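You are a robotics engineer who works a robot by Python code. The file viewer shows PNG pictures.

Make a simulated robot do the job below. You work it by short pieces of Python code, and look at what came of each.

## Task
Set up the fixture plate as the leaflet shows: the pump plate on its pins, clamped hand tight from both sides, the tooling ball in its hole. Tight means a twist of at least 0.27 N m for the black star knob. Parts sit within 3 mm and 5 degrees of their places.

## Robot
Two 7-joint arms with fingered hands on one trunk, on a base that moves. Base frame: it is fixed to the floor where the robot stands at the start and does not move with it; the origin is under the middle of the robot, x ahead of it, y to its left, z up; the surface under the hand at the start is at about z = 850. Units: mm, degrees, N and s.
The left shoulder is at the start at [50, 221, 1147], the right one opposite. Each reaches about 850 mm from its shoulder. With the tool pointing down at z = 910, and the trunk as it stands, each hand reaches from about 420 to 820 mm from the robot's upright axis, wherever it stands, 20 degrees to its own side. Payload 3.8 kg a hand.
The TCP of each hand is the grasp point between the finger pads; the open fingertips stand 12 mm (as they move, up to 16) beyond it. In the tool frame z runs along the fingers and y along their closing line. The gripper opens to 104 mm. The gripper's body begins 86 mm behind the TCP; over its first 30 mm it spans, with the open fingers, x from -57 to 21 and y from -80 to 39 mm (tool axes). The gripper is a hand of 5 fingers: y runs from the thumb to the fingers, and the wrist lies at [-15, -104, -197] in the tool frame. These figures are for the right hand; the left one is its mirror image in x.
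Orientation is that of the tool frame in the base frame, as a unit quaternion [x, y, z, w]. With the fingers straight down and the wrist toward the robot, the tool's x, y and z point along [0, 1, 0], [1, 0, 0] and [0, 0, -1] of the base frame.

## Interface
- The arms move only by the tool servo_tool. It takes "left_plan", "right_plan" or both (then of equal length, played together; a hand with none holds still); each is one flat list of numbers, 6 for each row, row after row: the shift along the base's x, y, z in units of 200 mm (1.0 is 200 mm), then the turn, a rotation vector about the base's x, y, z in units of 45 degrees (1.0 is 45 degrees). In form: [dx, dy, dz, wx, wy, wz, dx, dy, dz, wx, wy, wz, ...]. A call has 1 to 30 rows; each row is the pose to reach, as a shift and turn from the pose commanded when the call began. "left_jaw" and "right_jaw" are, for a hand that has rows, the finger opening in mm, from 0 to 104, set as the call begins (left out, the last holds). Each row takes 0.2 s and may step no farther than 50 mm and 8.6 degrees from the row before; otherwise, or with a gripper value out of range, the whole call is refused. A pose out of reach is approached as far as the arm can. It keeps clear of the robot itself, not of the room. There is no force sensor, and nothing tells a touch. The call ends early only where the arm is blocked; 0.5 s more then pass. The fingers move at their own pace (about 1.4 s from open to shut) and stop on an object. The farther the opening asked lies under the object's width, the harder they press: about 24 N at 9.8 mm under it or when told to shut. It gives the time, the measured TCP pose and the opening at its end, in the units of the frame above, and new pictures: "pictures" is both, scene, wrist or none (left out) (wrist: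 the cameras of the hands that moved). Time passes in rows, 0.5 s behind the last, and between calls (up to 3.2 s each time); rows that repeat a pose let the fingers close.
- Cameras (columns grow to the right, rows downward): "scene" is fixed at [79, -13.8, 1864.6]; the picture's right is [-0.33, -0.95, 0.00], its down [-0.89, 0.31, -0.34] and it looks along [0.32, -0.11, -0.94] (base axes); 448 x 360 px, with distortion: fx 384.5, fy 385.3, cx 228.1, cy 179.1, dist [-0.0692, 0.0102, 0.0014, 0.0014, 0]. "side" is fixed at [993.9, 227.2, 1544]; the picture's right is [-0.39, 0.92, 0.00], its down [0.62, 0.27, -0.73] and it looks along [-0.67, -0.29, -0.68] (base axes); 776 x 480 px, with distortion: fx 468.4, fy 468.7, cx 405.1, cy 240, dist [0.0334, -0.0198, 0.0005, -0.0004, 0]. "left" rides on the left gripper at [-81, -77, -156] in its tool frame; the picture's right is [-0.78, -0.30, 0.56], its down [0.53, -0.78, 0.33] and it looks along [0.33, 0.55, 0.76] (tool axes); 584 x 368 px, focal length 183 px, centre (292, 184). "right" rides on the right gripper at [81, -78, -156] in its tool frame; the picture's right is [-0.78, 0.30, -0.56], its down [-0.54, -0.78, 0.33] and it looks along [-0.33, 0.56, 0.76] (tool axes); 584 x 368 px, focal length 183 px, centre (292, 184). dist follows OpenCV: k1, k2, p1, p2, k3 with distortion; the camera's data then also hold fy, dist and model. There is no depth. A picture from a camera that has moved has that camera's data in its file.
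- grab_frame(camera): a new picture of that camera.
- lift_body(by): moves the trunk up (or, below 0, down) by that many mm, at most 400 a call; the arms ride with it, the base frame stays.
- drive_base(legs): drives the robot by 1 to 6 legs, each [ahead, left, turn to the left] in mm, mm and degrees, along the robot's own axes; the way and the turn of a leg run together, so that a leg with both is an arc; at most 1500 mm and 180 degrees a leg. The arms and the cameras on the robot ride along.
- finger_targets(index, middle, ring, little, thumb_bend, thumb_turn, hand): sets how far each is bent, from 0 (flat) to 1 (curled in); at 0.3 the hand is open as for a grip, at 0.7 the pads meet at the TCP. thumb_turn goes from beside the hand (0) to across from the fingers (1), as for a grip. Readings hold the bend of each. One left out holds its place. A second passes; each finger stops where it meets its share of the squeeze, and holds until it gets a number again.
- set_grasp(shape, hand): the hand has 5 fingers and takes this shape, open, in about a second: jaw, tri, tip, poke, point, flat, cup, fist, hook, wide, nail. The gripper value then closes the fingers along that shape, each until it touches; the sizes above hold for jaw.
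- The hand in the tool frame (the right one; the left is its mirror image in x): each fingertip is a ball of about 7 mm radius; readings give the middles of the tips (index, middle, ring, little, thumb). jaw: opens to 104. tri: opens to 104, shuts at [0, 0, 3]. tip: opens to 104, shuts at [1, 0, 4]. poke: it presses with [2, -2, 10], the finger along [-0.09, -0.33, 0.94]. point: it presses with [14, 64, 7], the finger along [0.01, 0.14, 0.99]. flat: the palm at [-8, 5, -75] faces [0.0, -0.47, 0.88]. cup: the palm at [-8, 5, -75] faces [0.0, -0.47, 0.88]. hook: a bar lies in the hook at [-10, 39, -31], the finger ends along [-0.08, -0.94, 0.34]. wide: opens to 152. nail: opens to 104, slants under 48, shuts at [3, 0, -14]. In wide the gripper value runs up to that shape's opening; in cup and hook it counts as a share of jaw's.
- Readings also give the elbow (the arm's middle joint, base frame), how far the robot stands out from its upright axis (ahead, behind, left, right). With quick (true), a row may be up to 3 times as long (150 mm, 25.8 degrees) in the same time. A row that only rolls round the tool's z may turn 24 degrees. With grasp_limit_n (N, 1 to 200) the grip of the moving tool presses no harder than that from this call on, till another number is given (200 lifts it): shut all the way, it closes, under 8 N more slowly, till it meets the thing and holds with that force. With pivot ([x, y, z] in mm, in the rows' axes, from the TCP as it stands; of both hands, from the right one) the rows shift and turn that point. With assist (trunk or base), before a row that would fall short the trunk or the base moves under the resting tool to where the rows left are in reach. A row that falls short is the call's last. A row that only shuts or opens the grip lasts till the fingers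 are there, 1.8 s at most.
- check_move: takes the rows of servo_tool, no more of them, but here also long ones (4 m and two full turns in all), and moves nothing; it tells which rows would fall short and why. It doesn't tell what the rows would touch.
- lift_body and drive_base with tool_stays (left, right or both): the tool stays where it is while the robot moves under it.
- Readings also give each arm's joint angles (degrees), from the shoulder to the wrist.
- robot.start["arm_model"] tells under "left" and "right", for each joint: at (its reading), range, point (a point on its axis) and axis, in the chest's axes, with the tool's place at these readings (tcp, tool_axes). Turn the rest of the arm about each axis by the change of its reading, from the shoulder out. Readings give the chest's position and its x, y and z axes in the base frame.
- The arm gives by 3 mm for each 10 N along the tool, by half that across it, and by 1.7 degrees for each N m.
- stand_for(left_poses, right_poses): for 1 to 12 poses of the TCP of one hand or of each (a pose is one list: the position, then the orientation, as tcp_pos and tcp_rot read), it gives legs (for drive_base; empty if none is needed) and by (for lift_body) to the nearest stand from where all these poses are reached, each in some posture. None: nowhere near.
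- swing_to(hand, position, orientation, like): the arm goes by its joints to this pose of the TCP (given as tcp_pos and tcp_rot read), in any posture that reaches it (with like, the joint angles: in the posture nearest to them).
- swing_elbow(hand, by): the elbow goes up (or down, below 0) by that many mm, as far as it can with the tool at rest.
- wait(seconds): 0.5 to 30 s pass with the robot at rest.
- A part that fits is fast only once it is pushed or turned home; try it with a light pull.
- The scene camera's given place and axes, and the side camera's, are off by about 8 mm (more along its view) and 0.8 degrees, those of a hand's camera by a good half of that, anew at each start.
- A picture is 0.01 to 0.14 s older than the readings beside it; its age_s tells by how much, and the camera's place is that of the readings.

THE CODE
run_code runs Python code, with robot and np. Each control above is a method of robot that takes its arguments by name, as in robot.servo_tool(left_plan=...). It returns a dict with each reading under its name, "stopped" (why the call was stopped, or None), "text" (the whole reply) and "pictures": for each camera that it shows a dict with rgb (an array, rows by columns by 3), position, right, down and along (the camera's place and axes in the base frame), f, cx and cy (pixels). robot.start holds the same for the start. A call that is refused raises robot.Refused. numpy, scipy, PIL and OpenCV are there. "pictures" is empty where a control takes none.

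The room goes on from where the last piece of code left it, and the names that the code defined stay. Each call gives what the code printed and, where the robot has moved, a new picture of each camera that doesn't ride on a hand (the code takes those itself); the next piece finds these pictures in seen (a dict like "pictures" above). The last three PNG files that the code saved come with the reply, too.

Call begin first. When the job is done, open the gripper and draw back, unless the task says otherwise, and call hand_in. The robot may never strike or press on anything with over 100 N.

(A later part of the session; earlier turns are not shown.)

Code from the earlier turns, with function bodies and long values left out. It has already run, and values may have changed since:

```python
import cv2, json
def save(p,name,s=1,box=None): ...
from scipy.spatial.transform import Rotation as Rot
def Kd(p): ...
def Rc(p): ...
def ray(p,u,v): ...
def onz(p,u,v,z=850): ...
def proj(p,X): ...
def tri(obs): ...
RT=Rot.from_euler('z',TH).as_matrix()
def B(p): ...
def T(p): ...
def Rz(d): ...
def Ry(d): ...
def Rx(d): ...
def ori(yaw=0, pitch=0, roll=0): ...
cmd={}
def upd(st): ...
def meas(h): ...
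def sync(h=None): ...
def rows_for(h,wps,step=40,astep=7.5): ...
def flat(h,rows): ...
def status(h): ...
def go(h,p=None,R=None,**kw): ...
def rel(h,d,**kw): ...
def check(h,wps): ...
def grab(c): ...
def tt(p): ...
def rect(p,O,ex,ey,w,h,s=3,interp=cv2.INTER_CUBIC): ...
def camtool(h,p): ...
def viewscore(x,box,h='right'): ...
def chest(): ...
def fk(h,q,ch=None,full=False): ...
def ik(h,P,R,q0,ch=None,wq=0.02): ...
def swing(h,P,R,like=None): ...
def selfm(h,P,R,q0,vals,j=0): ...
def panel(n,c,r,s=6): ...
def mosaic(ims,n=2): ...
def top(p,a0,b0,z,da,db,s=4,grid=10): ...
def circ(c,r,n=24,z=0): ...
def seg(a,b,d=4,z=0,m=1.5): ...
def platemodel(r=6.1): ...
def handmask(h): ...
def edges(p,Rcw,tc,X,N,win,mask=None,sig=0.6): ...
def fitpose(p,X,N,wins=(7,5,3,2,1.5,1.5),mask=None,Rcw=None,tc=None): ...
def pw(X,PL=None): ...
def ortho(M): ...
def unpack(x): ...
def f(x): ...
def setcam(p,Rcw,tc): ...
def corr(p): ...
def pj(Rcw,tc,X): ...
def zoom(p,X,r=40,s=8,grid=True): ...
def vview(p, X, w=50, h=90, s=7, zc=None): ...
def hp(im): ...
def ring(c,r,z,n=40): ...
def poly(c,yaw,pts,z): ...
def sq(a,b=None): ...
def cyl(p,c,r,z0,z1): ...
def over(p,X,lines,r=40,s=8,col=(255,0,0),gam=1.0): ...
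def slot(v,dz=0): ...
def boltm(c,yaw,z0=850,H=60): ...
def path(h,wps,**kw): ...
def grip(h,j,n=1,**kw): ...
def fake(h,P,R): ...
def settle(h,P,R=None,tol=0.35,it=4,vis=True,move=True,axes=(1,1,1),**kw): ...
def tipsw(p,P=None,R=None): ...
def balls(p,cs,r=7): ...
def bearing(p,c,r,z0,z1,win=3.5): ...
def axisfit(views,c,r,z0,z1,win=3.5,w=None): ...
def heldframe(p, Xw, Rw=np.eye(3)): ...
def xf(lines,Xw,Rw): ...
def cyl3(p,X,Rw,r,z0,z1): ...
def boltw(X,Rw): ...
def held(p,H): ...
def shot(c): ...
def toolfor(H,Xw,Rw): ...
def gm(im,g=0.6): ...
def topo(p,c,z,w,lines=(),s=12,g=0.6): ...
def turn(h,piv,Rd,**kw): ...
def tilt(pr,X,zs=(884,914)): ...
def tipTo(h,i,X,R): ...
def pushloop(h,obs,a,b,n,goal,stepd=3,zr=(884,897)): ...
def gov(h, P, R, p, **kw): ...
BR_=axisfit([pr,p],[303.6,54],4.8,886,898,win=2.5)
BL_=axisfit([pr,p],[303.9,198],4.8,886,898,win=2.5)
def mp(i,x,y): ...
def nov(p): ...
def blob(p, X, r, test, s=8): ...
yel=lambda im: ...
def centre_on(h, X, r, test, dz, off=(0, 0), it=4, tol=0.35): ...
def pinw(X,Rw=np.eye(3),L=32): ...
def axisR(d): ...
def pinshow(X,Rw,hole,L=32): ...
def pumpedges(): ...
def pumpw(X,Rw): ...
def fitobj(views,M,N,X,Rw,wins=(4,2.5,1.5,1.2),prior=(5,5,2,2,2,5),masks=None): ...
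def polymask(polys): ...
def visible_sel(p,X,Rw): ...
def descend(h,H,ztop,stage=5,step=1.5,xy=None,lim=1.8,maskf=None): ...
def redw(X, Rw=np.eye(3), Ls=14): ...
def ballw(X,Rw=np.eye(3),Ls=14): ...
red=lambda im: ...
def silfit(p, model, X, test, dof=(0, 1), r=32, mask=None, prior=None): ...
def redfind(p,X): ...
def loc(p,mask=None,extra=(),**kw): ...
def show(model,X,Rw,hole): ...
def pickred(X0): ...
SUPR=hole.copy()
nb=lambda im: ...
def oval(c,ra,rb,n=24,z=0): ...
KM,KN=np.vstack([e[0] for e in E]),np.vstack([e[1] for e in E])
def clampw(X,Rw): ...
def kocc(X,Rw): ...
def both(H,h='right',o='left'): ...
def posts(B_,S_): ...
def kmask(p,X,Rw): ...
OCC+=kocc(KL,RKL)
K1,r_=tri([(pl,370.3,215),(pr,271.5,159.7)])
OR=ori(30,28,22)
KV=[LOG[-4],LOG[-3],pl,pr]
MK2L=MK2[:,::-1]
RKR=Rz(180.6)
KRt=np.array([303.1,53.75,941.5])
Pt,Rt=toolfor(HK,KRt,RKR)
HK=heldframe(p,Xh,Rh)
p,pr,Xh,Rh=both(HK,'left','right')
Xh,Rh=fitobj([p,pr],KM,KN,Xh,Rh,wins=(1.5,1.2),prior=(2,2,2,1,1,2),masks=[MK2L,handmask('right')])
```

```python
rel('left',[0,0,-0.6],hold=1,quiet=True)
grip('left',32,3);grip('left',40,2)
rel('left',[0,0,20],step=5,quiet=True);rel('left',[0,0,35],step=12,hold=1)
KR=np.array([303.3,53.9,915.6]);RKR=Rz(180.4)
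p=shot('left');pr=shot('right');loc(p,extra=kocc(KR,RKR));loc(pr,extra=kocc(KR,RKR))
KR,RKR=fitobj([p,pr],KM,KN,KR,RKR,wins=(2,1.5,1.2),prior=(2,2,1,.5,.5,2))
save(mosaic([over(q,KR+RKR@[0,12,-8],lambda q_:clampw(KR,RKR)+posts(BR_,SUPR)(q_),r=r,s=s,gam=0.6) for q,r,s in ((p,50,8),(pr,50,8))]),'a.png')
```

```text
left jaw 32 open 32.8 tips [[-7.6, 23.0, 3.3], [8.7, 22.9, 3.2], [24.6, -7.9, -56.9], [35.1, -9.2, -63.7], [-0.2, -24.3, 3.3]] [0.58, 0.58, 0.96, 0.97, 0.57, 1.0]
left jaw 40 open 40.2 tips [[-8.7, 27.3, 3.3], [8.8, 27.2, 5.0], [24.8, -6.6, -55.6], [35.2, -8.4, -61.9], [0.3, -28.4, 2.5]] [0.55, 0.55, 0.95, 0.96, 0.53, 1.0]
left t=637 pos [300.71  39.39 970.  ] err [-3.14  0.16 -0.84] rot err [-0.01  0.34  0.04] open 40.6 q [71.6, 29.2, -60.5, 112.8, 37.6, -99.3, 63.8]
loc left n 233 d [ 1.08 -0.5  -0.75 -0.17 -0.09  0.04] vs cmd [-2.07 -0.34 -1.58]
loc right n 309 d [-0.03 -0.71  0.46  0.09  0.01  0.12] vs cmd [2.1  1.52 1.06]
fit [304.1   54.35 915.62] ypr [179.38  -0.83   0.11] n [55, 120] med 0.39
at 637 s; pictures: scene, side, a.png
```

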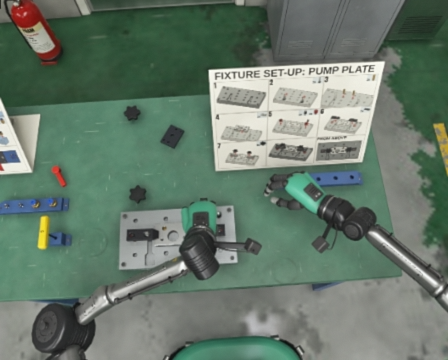

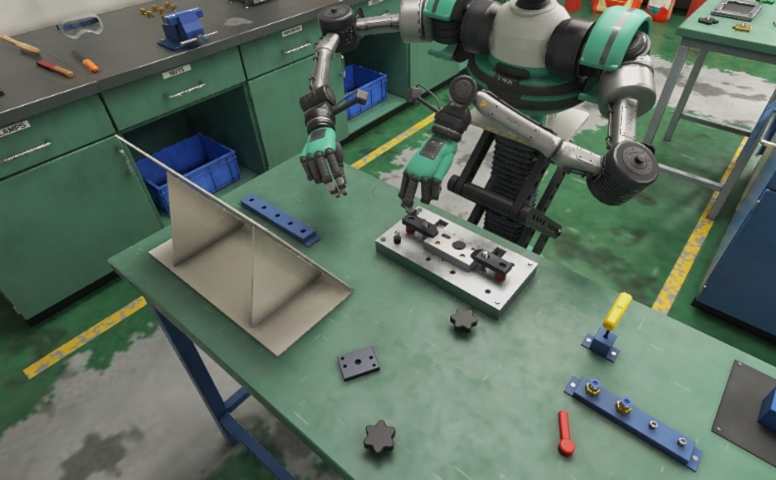

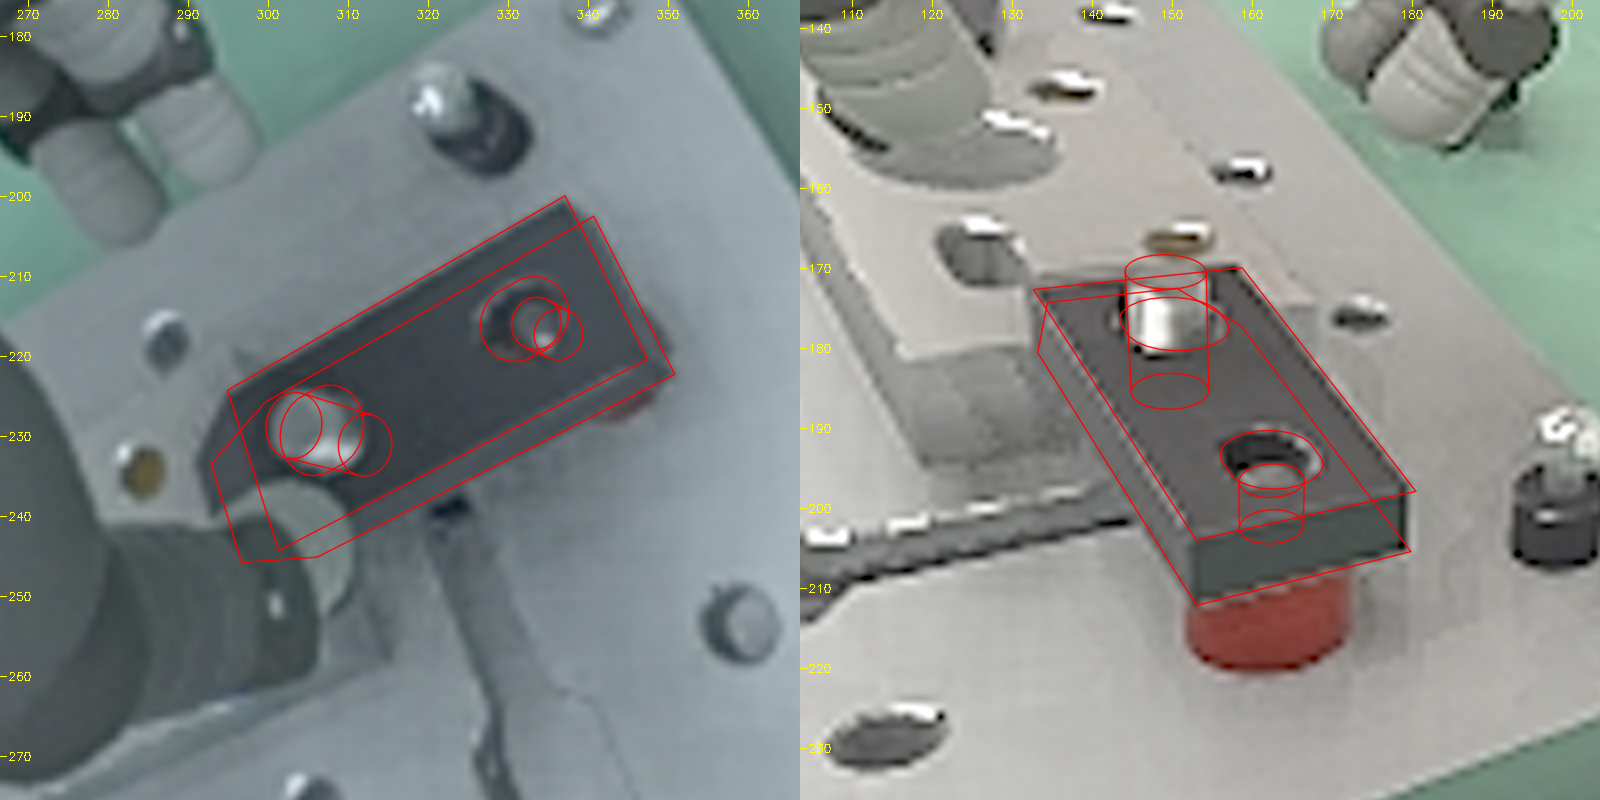

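```python
KR=np.array([303.6,54.1,915.6]);RKR=Rz(179.7);OCC+=kocc(KR,RKR)
w=[((360,180,985),ori(0)),((K1[0],K1[1],960),ori(0))]
print(check('left',w+[((K1[0],K1[1],870),ori(0))]))
path('left',w,step=30,jaw=66)
go('left',(K1[0]+1.5,K1[1],915),step=15,hold=2)
p=loc(shot('left'));KV.append(p)
print(check('right',[((400,40,960),OR)]))
print(fake('right',(400,40,960),OR)['position'],fake('right',(370,30,960),OR)['position'])
save(mosaic([topo(q,K1,K1[2],64,[ring(K1,25,0),ring(K1,17,0)],s=10,g=0.5) for q in (KV[2],p)]),'a.png')
save(p,'b.png',2)
```

```text
every row is in reach
left fingertips at the last pose, as now bent (base frame): [[492.0, 99.0, 865.0], [497.0, 116.0, 865.0], [469.0, 140.0, 924.0], [470.0, 151.0, 931.0], [442.0, 123.0, 866.0]]
left t=639 pos [420.59 234.63 960.  ] err [-2.91 -1.13 -0.  ] rot err [-0.07 -0.09 -0.19] open 64.0 q [70.1, 45.6, -51.5, 90.9, 49.4, -76.7, 34.8]
left t=640 pos [422.49 235.26 912.9 ] err [-2.51 -0.5  -2.1 ] rot err [-0.07 -0.09 -0.19] open 64.0 q [65.6, 45.5, -52.6, 90.1, 46.5, -71.6, 35.7]
loc left n 142 d [-0.   -0.16 -0.19 -0.02 -0.03  0.02] vs cmd [-2.51 -0.66 -2.29]
every row is in reach
right fingertips at the last pose, as now bent (base frame): [[404.0, -56.0, 965.0], [410.0, -70.0, 960.0], [383.0, -116.0, 994.0], [384.0, -130.0, 995.0], [387.0, -69.0, 952.0]]
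[ 263.86  -21.8  1074.29] [ 233.86  -31.8  1074.29]
at 641 s; pictures: scene, side, a.png, b.png
```

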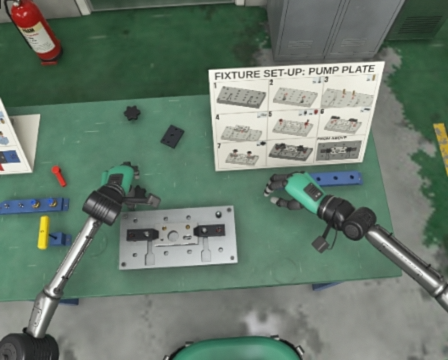

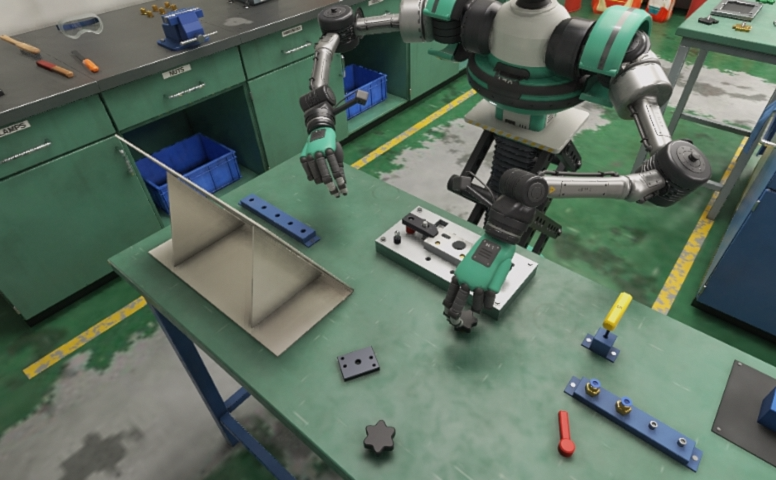

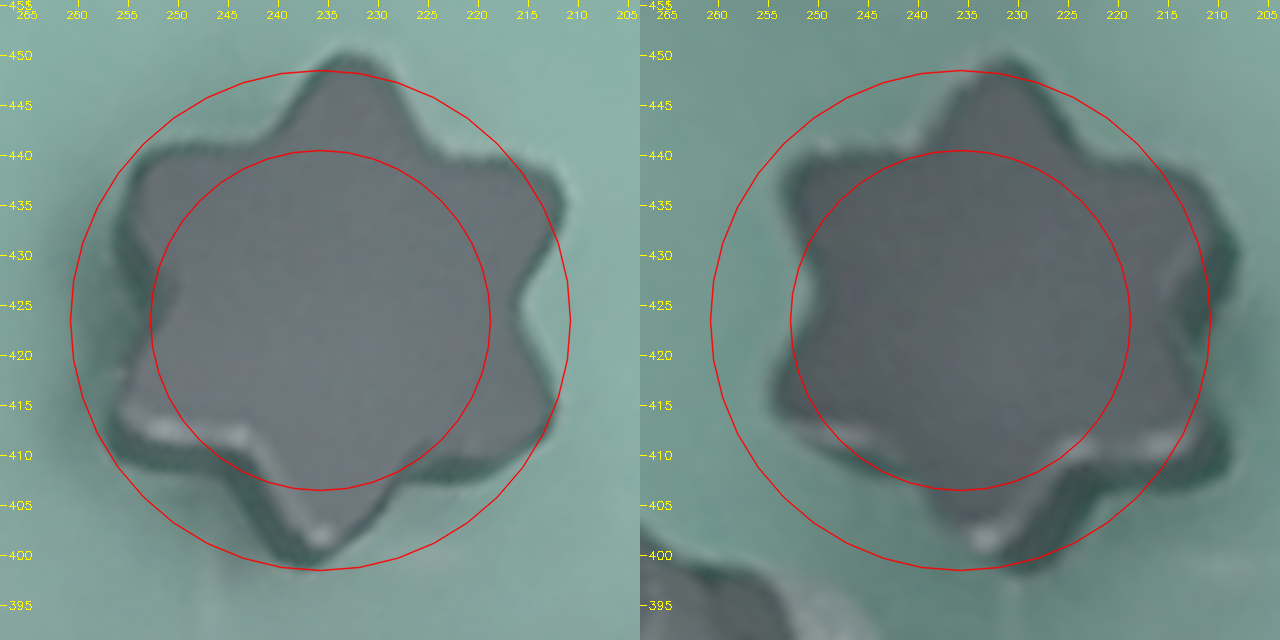

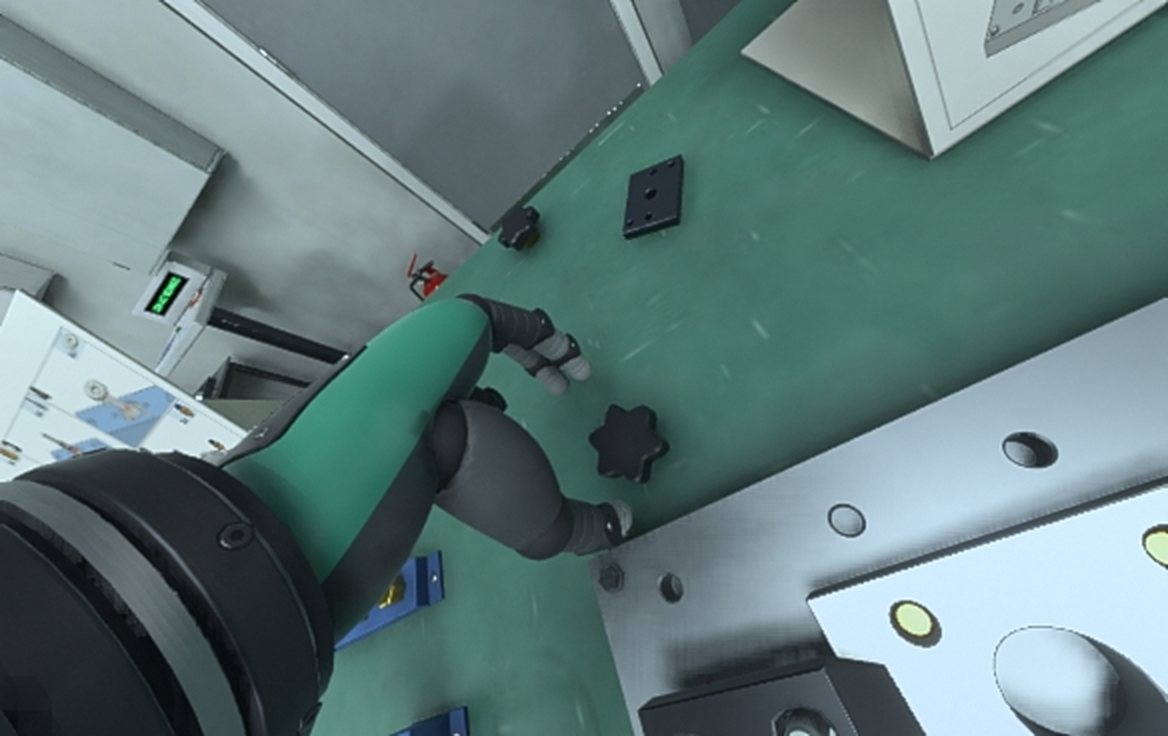

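```python
from scipy.optimize import minimize
def starpts(Rt,Rv,rho,n=5):
    # six lobes, the first along +x; round tips of radius rho
    c=np.array([Rt-rho,0]);v=Rv*np.array([np.cos(np.pi/6),np.sin(np.pi/6)]);d=v-c;L=np.linalg.norm(d)
    ang=np.arctan2(d[1],d[0])-np.arccos(rho/L)
    arc=[c+rho*np.array([np.cos(t),np.sin(t)]) for t in np.linspace(-ang,ang,n)]+[v]
    arc=np.c_[np.array(arc),np.zeros(len(arc))]
    return np.vstack([arc@Rz(60*k).T for k in range(6)])
def starsil(p,X,Rw,S,u0,v0,r,s):
    Rt,Rv,rho,th=S;q=starpts(Rt,Rv,rho)
    A=(proj(p,q@Rw.T+X)-[u0-.5,v0-.5])*s-.5;Bq=(proj(p,(q-[0,0,th])@Rw.T+X)-[u0-.5,v0-.5])*s-.5
    m=np.zeros((2*r*s,2*r*s),'u1')
    for t in np.linspace(0,1,12): cv2.fillPoly(m,[np.round((A+(Bq-A)*t)*16).astype('i4')],255,cv2.LINE_8,4)
    return cv2.blur(m,(5,5))/255.
def notgreen(im):
    im=im.astype(float);g=(im[...,1]-im[...,0])
    bg=np.median(np.r_[g[:10].ravel(),g[-10:].ravel(),g[:,:10].ravel(),g[:,-10:].ravel()]);n=g.shape[0]//2;fg=np.median(g[n-20:n+20,n-20:n+20])
    return np.clip((bg*0.8-g)/(bg*0.8-fg)*1.6-0.3,0,1)
VS=[KV[0],KV[1],KV[2],KV[4]];dat=[]
for q in VS:
    r=30;s=8;u,v=proj(q,K1-[0,0,4])[0];im=zoom(q,K1-[0,0,4],r,s,False);m=notgreen(im)
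    yy,xx=np.mgrid[:2*r*s,:2*r*s];dist=np.linalg.norm(q['position']-K1);rr=183*36/((K1-q['position'])@q['along'])*s*1.1
    w=np.hypot(xx-r*s,yy-r*s)<rr
    dat.append((q,int(round(u))-r,int(round(v))-r,m,w))
def f(x):
    return sum((((starsil(q,x[:3],Rz(x[3]),x[4:],u0,v0,30,8)-m)**2)*w).sum() for q,u0,v0,m,w in dat)
x0=np.array([425.5,234,877.5,-3,25,17.3,3.5,10])
o=minimize(f,x0,method='Nelder-Mead',options=dict(initial_simplex=np.vstack([x0,x0+np.diag([1,1,1.5,2,.7,.7,.7,2])]),xatol=0.03,fatol=2,maxfev=900))
print(o.x,o.fun,o.nfev)
K1=o.x[:3].copy();K1yaw=o.x[3];SS=o.x[4:].copy()
def starw(X,Rw,S=None):
    S=SS if S is None else S;q=starpts(*S[:3]);q=np.vstack([q,q[:1]]);return xf([q,q-[0,0,S[3]]],np.array(X,float),Rw)
save(mosaic([over(q,K1,starw(K1,Rz(K1yaw)),r=26,s=10,gam=0.5) for q in VS]),'a.png')
save(mosaic([np.dstack([m*255,w*100,0*m]).astype('u1') for q,u0,v0,m,w in dat],4),'b.png',0.6)
```

```text
[425.97 233.61 875.03  -2.62  24.08  17.81   4.34  11.91] 15114.616953324756 247
at 641 s; pictures: a.png, b.png
```

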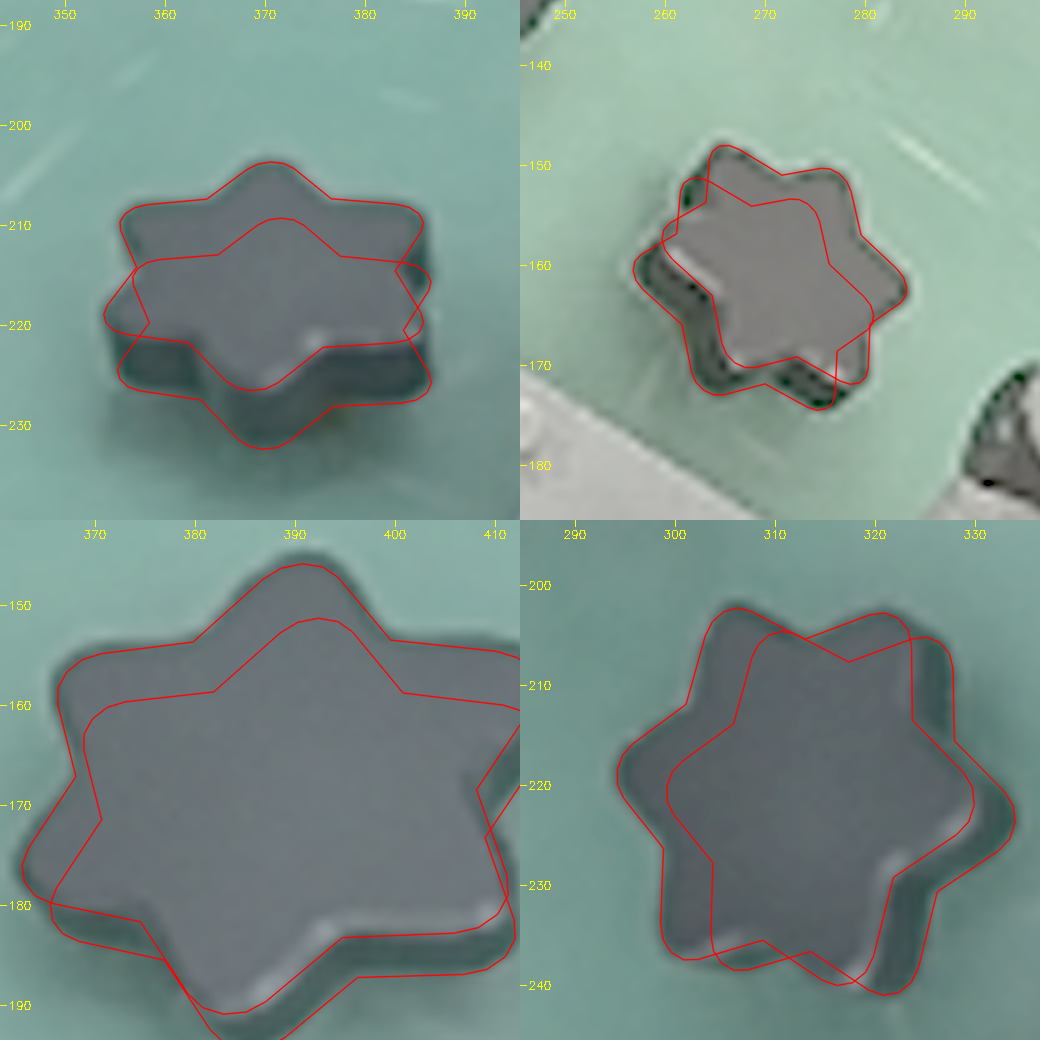

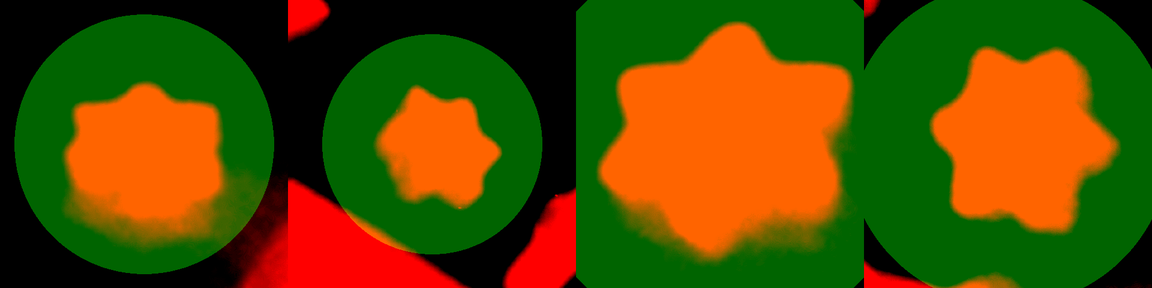

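```python
def yawscan(h,c,z,y0,y1):
    w=[((c[0],c[1],985),ori(0))]+[((c[0],c[1],z),ori(y)) for y in (np.arange(0,y1+np.sign(y1),15*np.sign(y1)))]
    t=check(h,w);return t.split('\n')[0][:420]
for h,c in (('left',BL_),('left',BR_),('right',BR_),('right',BL_)):
    for y1 in (120,-150):
        print(h,c[:2],y1,yawscan(h,c,942,0,y1))
def pose(P,R): return [float(x) for x in B(np.array(P,float))]+[float(x) for x in Rot.from_matrix(RT@R).as_quat()]
K2=tri([(KV[1],299,84),(KV[4],259.5,114),(KV[2],259.5,116)]);print(K2)
print(robot.stand_for(left_poses=[pose((680,255,872),ori(0)),pose((680,255,975),ori(0))]))
```

```text
left [303.17 197.35] 120 every row is in reach
left [303.17 197.35] -150 every row is in reach
left [302.97  53.67] 120 every row is in reach
left [302.97  53.67] -150 every row is in reach
right [302.97  53.67] 120 every row is in reach
right [302.97  53.67] -150 right hand would fall short: row 10, 11, 12 (row 10: joint 2, 6 at its end (1 is at the shoulder); short by 1.0 mm and 12.0 degrees; no clear posture reaches the last pose from here; it does with the base 100.0 mm ahead and 0.0 to the left; it does with the tool turned by [8.0, -29.0, 0.0] degrees about the base axes; with assist the robot looks for a place from which the rows are in reach)
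right [303.17 197.35] 120 every row is in reach
right [303.17 197.35] -150 right hand would fall short: row 5, 6, 7, 8, 9, 10, 11, 12 (row 5: joint 2 at its end (1 is at the shoulder); short by 1.0 mm and 17.0 degrees; no clear posture reaches the last pose from here; it does with the base 141.0 mm ahead and 141.0 to the left; with assist the robot looks for a place from which the rows are in reach)
(array([678.16, 254.19, 870.38]), [1.0, 0.8, 1.5])
{'stopped': None, 'text': 'legs: [[225.0, 0.0, 0.0]]\nby: -100.0', 'legs': [[225.0, 0.0, 0.0]], 'by': -100.0, 'pictures': {}}
at 641 s; pictures: scene, side
```

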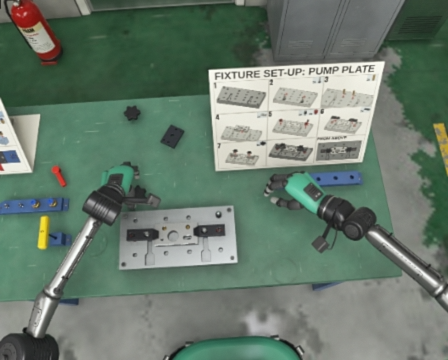

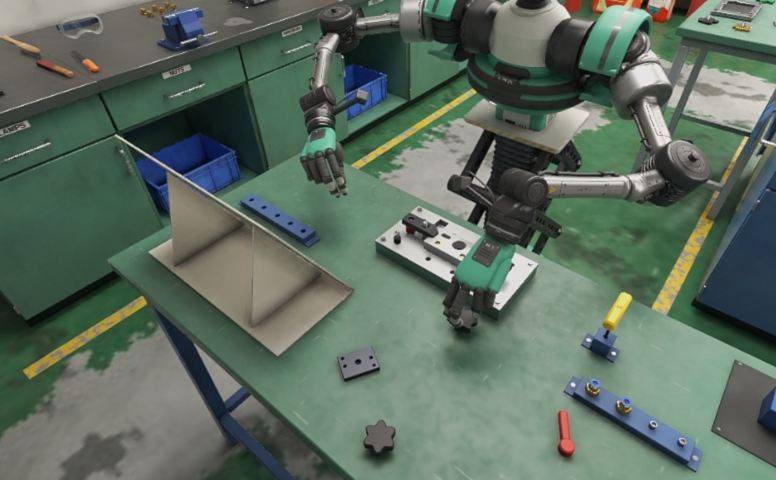

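```python
rel('left',[0,0,35],step=15,quiet=True)
RG=ori(K1yaw-90)
print(check('left',[((K1[0],K1[1],950),ori(-45)),((K1[0],K1[1],950),RG),((K1[0],K1[1],872),RG)]).split('\n')[0])
upd(robot.set_grasp(shape='tip',hand='left'))
path('left',[((K1[0],K1[1],950),ori(-45)),((K1[0],K1[1],950),RG)],jaw=56,astep=12)
for P_,R_ in (((385,30,945),ori(30,42,22)),((385,20,940),ori(35,45,28)),((390,20,935),ori(35,50,30))):
    q=fake('right',P_,R_);print(q['position'],proj(q,[303,197,925]),P_+R_@np.array([-15,-104,-197]),check('right',[((370,-40,965),OR),(P_,R_)]).split('\n')[0][:200])
go('left',(K1[0]+1.5,K1[1],900),step=15,hold=2)
p=loc(shot('left'));print(p['tips'])
save(over(p,K1,starw(K1,Rz(K1yaw))+balls(p,tipsw(p)[[0,4]]),r=60,s=7,gam=0.6),'a.png');save(p,'b.png',2)
```

```text
every row is in reach
left t=645 pos [422.4  232.23 948.5 ] err [-3.56 -1.38 -1.5 ] rot err [0.11 0.01 0.06] open 57.1 q [86.4, 23.6, -49.3, 31.1, 90.6, -97.7, -86.4]
[ 228.75  -43.41 1019.89] [[127.45 163.63]] [ 259.33 -143.83 1006.97] every row is in reach
[ 242.67  -83.79 1006.2 ] [[150.22 168.05]] [ 288.73 -176.48  984.48] every row is in reach
[247.06 -91.51 985.46] [[148.55 169.41]] [ 296.84 -181.34  960.17] every row is in reach
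left t=646 pos [424.7  232.55 898.4 ] err [-2.77 -1.05 -1.6 ] rot err [0.11 0.01 0.06] open 57.1 q [83.7, 21.0, -49.1, 25.0, 89.1, -94.0, -92.1]
loc left n 332 d [ 0.15  0.51 -0.48 -0.03 -0.05 -0.02] vs cmd [-2.62 -0.54 -2.08]
[[ -0.4  34.4   3.5]
 [  9.7  -4.  -47.3]
 [ 24.9  -6.9 -55.9]
 [ 35.2  -8.4 -61.9]
 [  0.1 -36.1   2.7]]
at 646 s; pictures: scene, side, a.png, b.png
```

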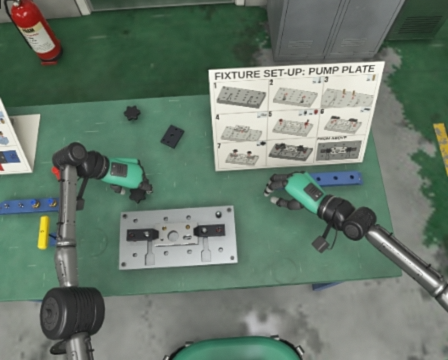

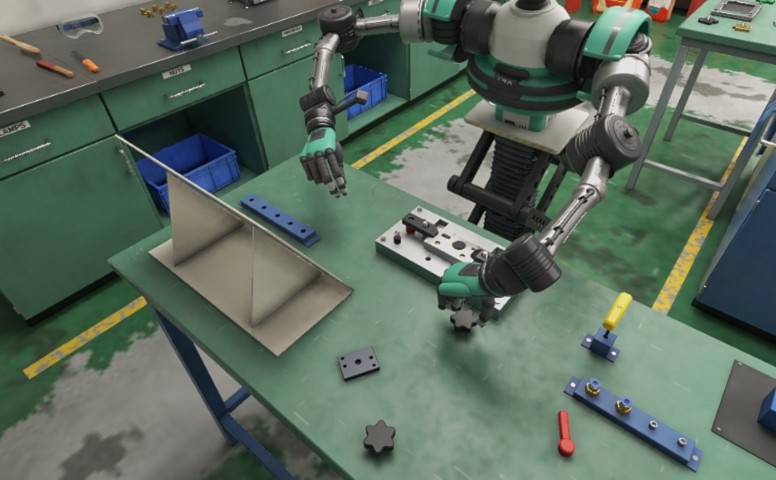

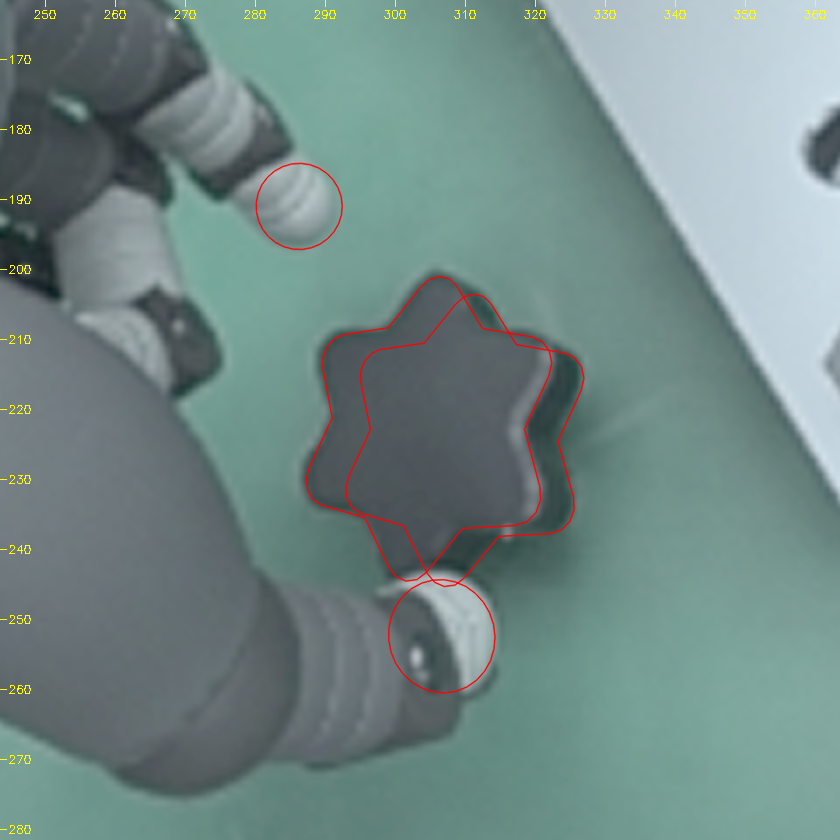

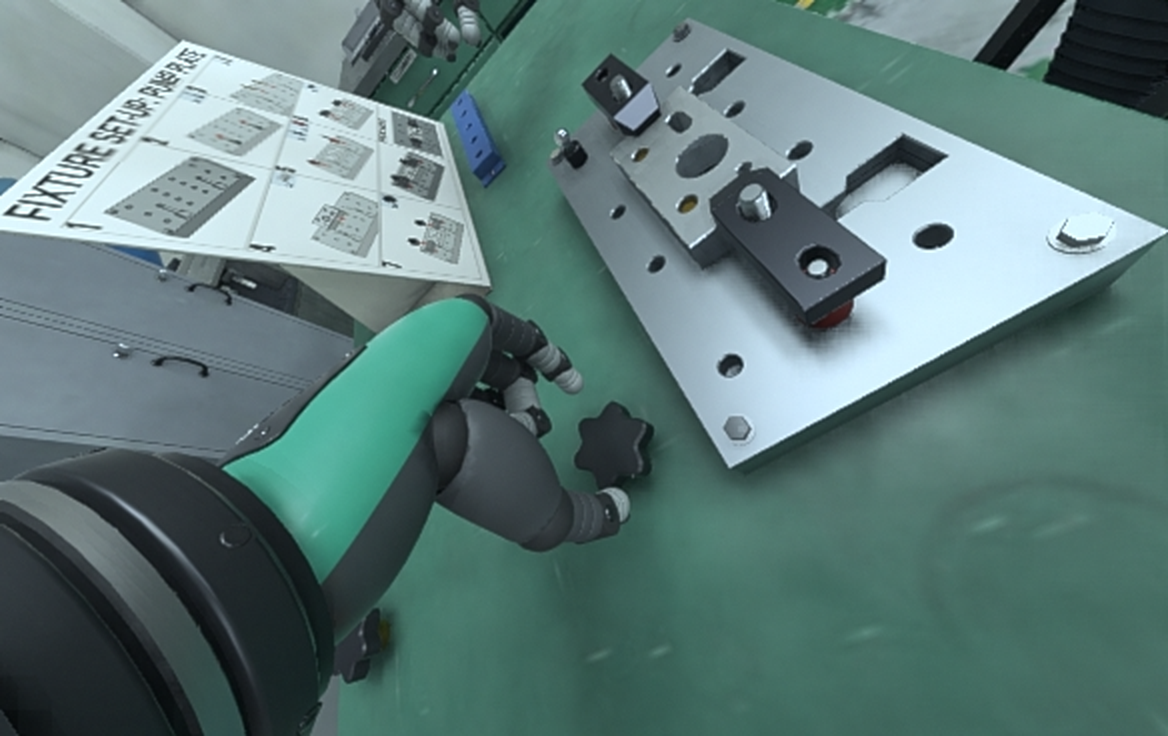

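```python
PV=[p]
OR2=ori(35,45,28)
go('right',(390,-70,942),OR2,step=15,astep=5,hold=1)
pr=loc(shot('right'));PV.append(pr)
rel('left',[1.0,0.3,-17],step=6,hold=1,quiet=True)
p=settle('left',(K1[0],K1[1]-0.5,881),RG,tol=0.5,it=2)
rel('left',[0,0,-8.5],step=3,hold=1,quiet=True)
p=loc(shot('left'));print(p['Pv'],p['tips'])
save(over(p,K1,starw(K1,Rz(K1yaw))+balls(p,tipsw(p)[[0,4]]),r=60,s=7,gam=0.6),'a.png');save(pr,'b.png',2)
save(mosaic([over(q,[*b_[:2],921],lambda q_:cyl(q_,np.array(b_[:2]),5,916,926),r=14,s=16,gam=0.7) for b_ in (BL_,BR_) for q in PV]),'c.png')
```

```text
right t=648 pos [390.22 -69.34 943.  ] err [0.22 0.66 1.  ] rot err [ 0.03  0.25 -0.05] open 9.6 q [49.7, 46.0, -50.5, 89.0, 138.5, -25.9, -61.0]
loc right n 263 d [ 0.32 -0.59 -0.27 -0.03 -0.06  0.13] vs cmd [0.54 0.07 0.73]
settled left [426.22 232.46 881.92] e [-0.26  0.64 -0.92] rot [-0.05 -0.06 -0.09] it 2
loc left n 278 d [-0.98  1.47 -0.27 -0.05  0.06 -0.07] vs cmd [-3.33  0.79 -0.54]
[425.8  233.25 873.83] [[ -0.4  34.4   3.5]
 [  9.7  -4.  -47.3]
 [ 24.9  -6.9 -55.9]
 [ 35.2  -8.4 -61.9]
 [  0.1 -36.1   2.7]]
at 652 s; pictures: scene, side, a.png, b.png, c.png
```

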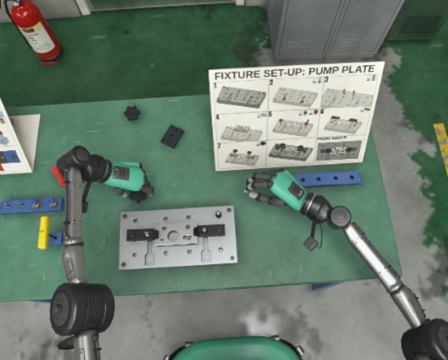

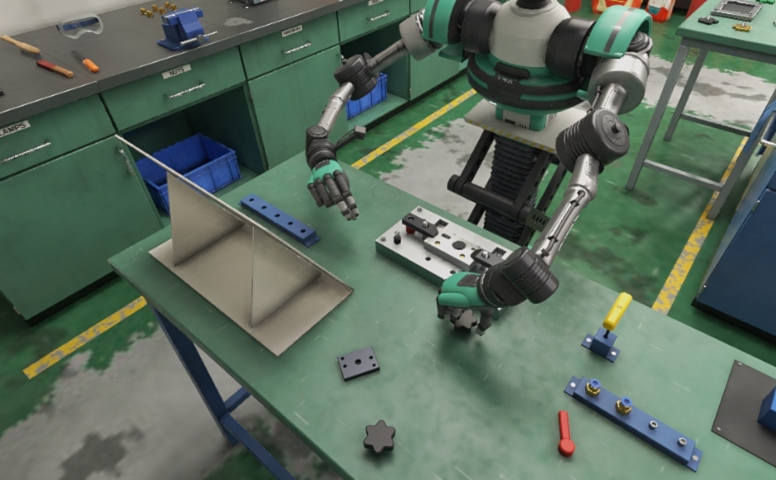

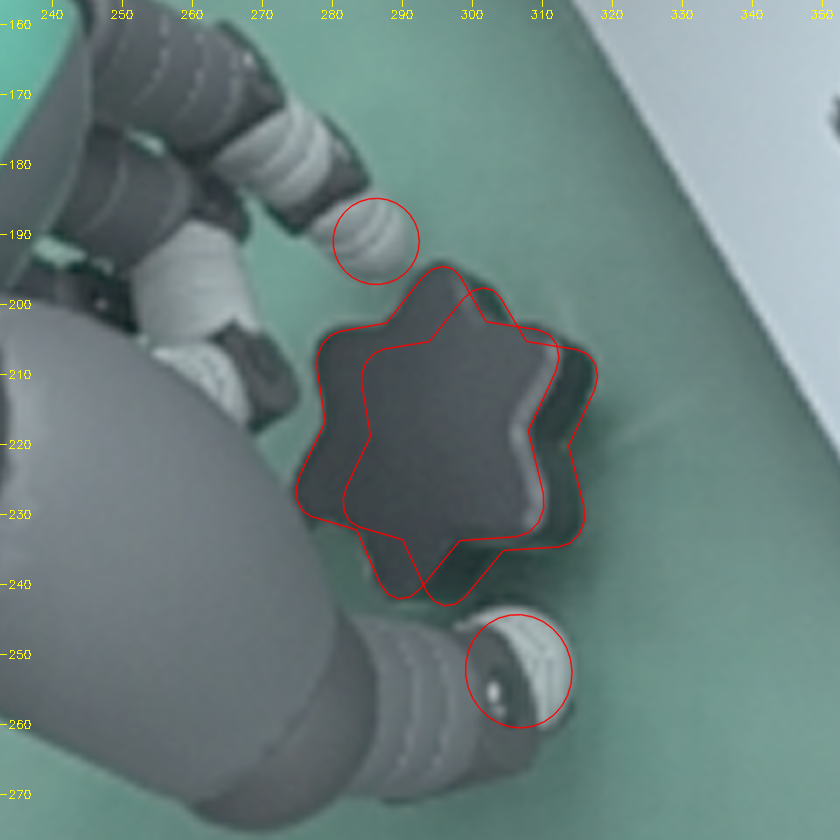

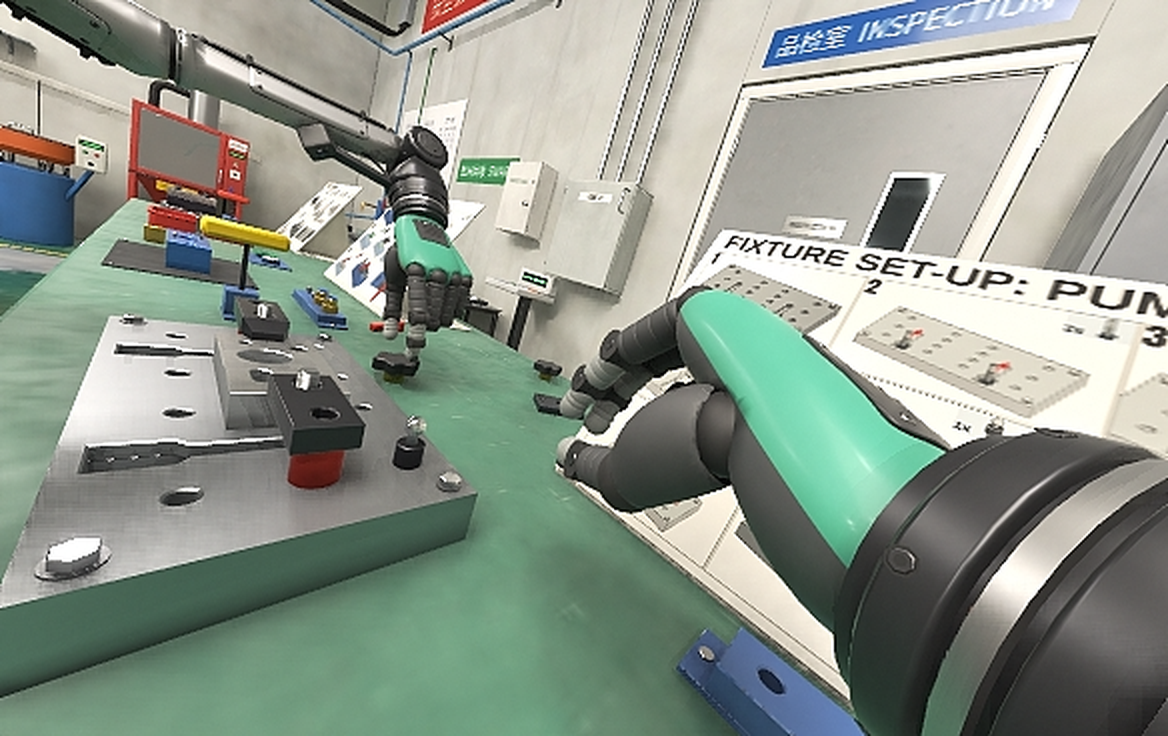

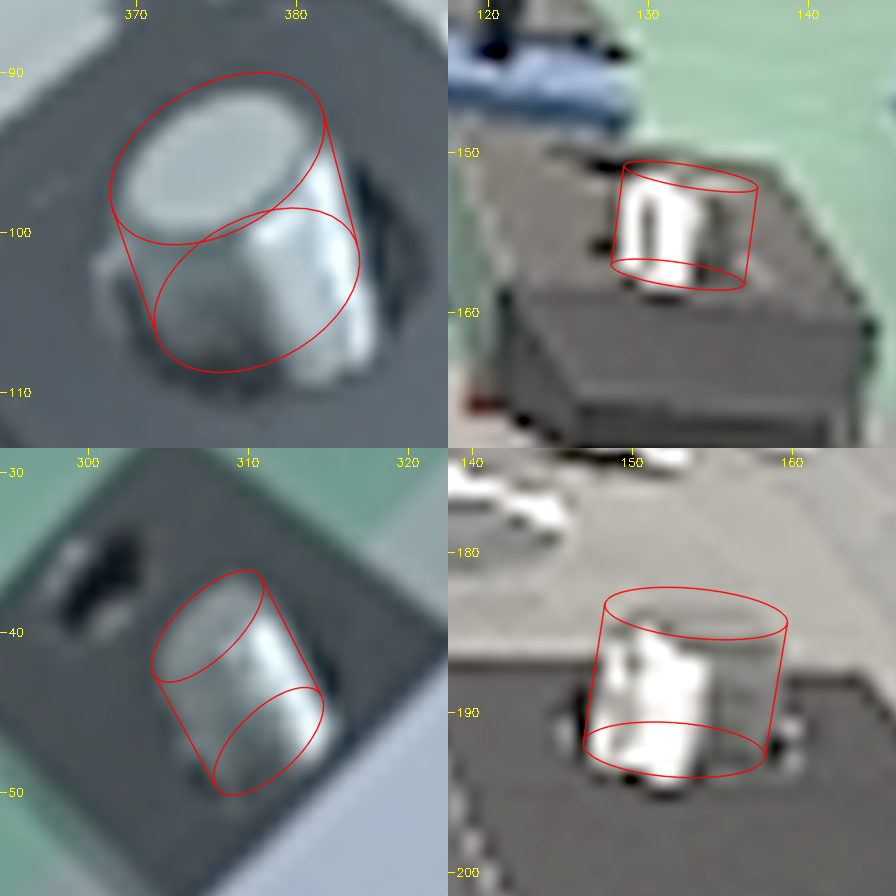

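```python
rel('left',[0,0,-1],hold=1,quiet=True)
grip('left',44,2,grasp_limit_n=10);grip('left',0,6,grasp_limit_n=10)
p0=loc(shot('left'))
rel('left',[0,0,12],step=3,quiet=True);rel('left',[0,0,28],step=8,hold=1)
p=loc(shot('left'));pr=loc(shot('right'));print(p['tips'])
HN=heldframe(p0,K1,Rz(K1yaw));X,Rw=held(p,HN);print(HN[0],X)
def knobw(X,Rw,r=10,L=25.3): return lambda q: starw(X,Rw)+cyl3(q,X,Rw,r,-L,-SS[3])
save(mosaic([over(p,X,starw(X,Rw)+balls(p,tipsw(p)[[0,4]]),r=50,s=8,gam=0.6),over(pr,X-[0,0,10],knobw(X,Rw),r=20,s=20,gam=0.6)]),'a.png')
```

```text
left jaw 44 open 42.5 tips [[0.5, 27.8, 4.3], [8.7, -4.2, -48.5], [25.2, -7.1, -54.8], [35.5, -8.0, -61.7], [0.3, -30.3, 2.6]] [0.53, 0.93, 0.95, 0.96, 0.53, 1.0]
left jaw 0 open 31.6 tips [[0.3, 22.8, 3.9], [8.5, -2.5, -55.9], [25.2, -7.4, -62.3], [35.9, -6.9, -67.8], [0.2, -25.3, 3.3]] [0.57, 0.99, 1.0, 1.0, 0.57, 1.0]
loc left n 275 d [ 0.17  1.58  0.34 -0.06  0.11 -0.09] vs cmd [-3.05 -0.07 -1.14]
left t=658 pos [427.79 231.13 914.1 ] err [-1.34 -1.33  0.72] rot err [ 0.18 -0.1   0.32] open 31.5 q [86.3, 20.7, -53.3, 23.2, 92.7, -94.3, -92.1]
loc left n 336 d [-0.95  2.   -0.47  0.02 -0.   -0.1 ] vs cmd [-2.28  0.67  0.25]
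loc right n 261 d [ 0.33 -0.52 -0.47 -0.06 -0.05 -0.03] vs cmd [0.53 0.23 0.53]
[[  0.3  22.8   3.9]
 [  8.5  -2.5 -55.9]
 [ 25.8  -7.  -62.5]
 [ 37.6  -6.1 -68.3]
 [  0.2 -25.3   3.3]]
[-0.17 -1.21 -2.79] [426.72 234.34 916.43]
at 658 s; pictures: scene, side, a.png
```

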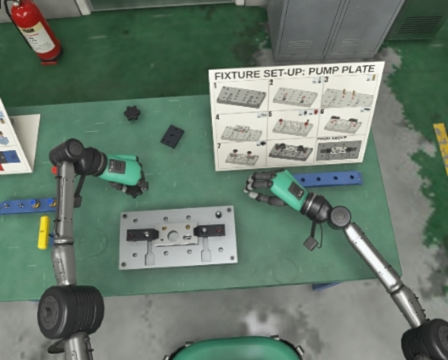

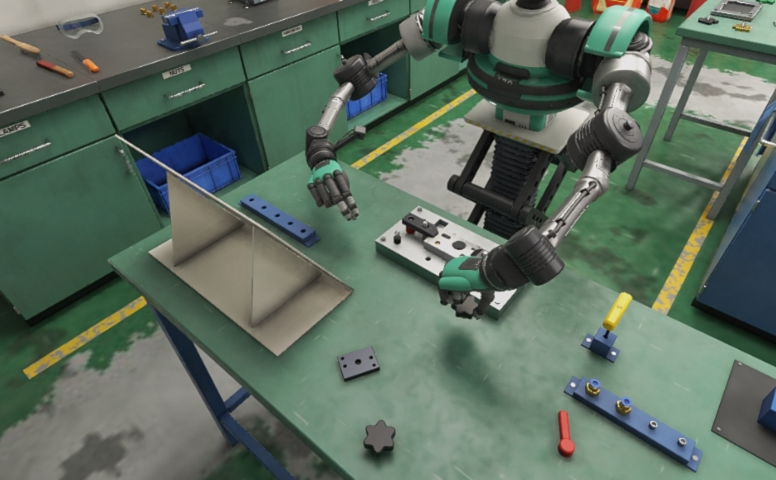

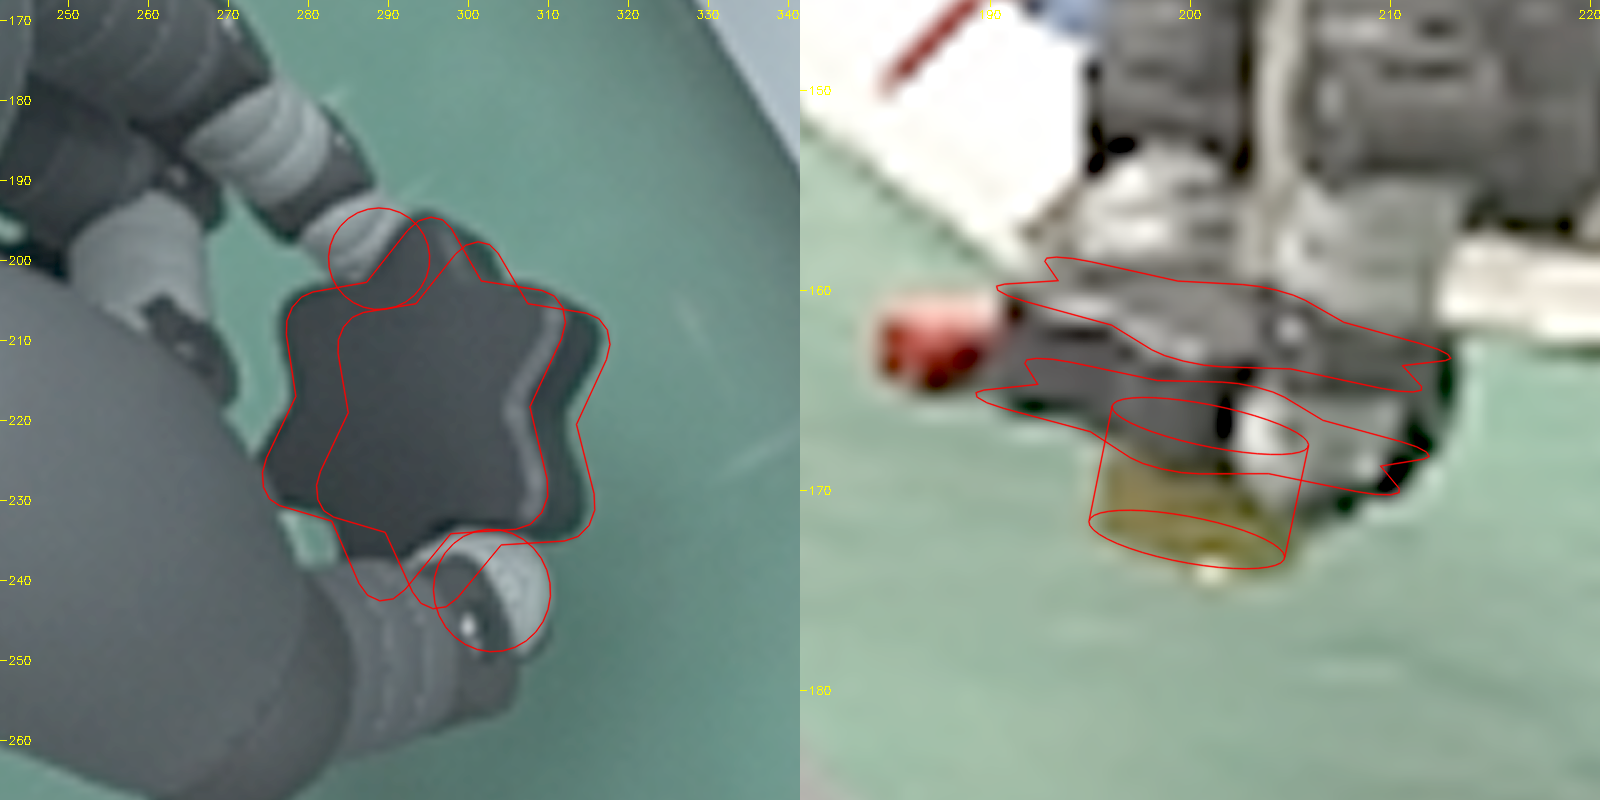

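```python
w=[(cmd['left'][0]+[0,0,75],None),((370,150,990),ori(-45)),((303,54,990),ori(0)),((303,54,990),ori(45))]
print(check('left',w+[((303,54,958),ori(45))]).split('\n')[0])
path('left',w,step=25,astep=7)
go('left',(304,54.5,962),step=8,hold=2)
p=loc(shot('left'));X,Rw=held(p,HN);pr=loc(shot('right'),extra=[np.vstack(starw(X,Rw))]);print(X)
save(mosaic([over(p,X,starw(X,Rw),r=50,s=8,gam=0.6),over(pr,X-[0,0,20],lambda q:knobw(X,Rw,10.5)(q)+cyl(q,np.array(BR_[:2]),5,916,926),r=40,s=10,gam=0.6)]),'a.png')
```

```text
every row is in reach
left t=663 pos [301.08  53.4  990.5 ] err [-1.92 -0.6   0.5 ] rot err [0.2  0.3  0.09] open 32.2 q [96.0, 22.0, -82.7, 100.3, 56.1, -115.2, 113.4]
left t=664 pos [302.16  54.01 960.9 ] err [-1.84 -0.49 -1.1 ] rot err [ 0.23  0.41 -0.07] open 31.5 q [99.4, 22.5, -90.7, 100.5, 59.5, -109.0, 117.3]
loc left n 141 d [ 0.51 -0.21  0.22 -0.01 -0.02 -0.03] vs cmd [-1.34 -0.7  -0.88]
loc right n 256 d [ 0.31 -0.41 -0.39 -0.06 -0.01  0.11] vs cmd [0.21 0.26 0.71]
[301.95  52.81 963.92]
at 665 s; pictures: scene, side, a.png
```

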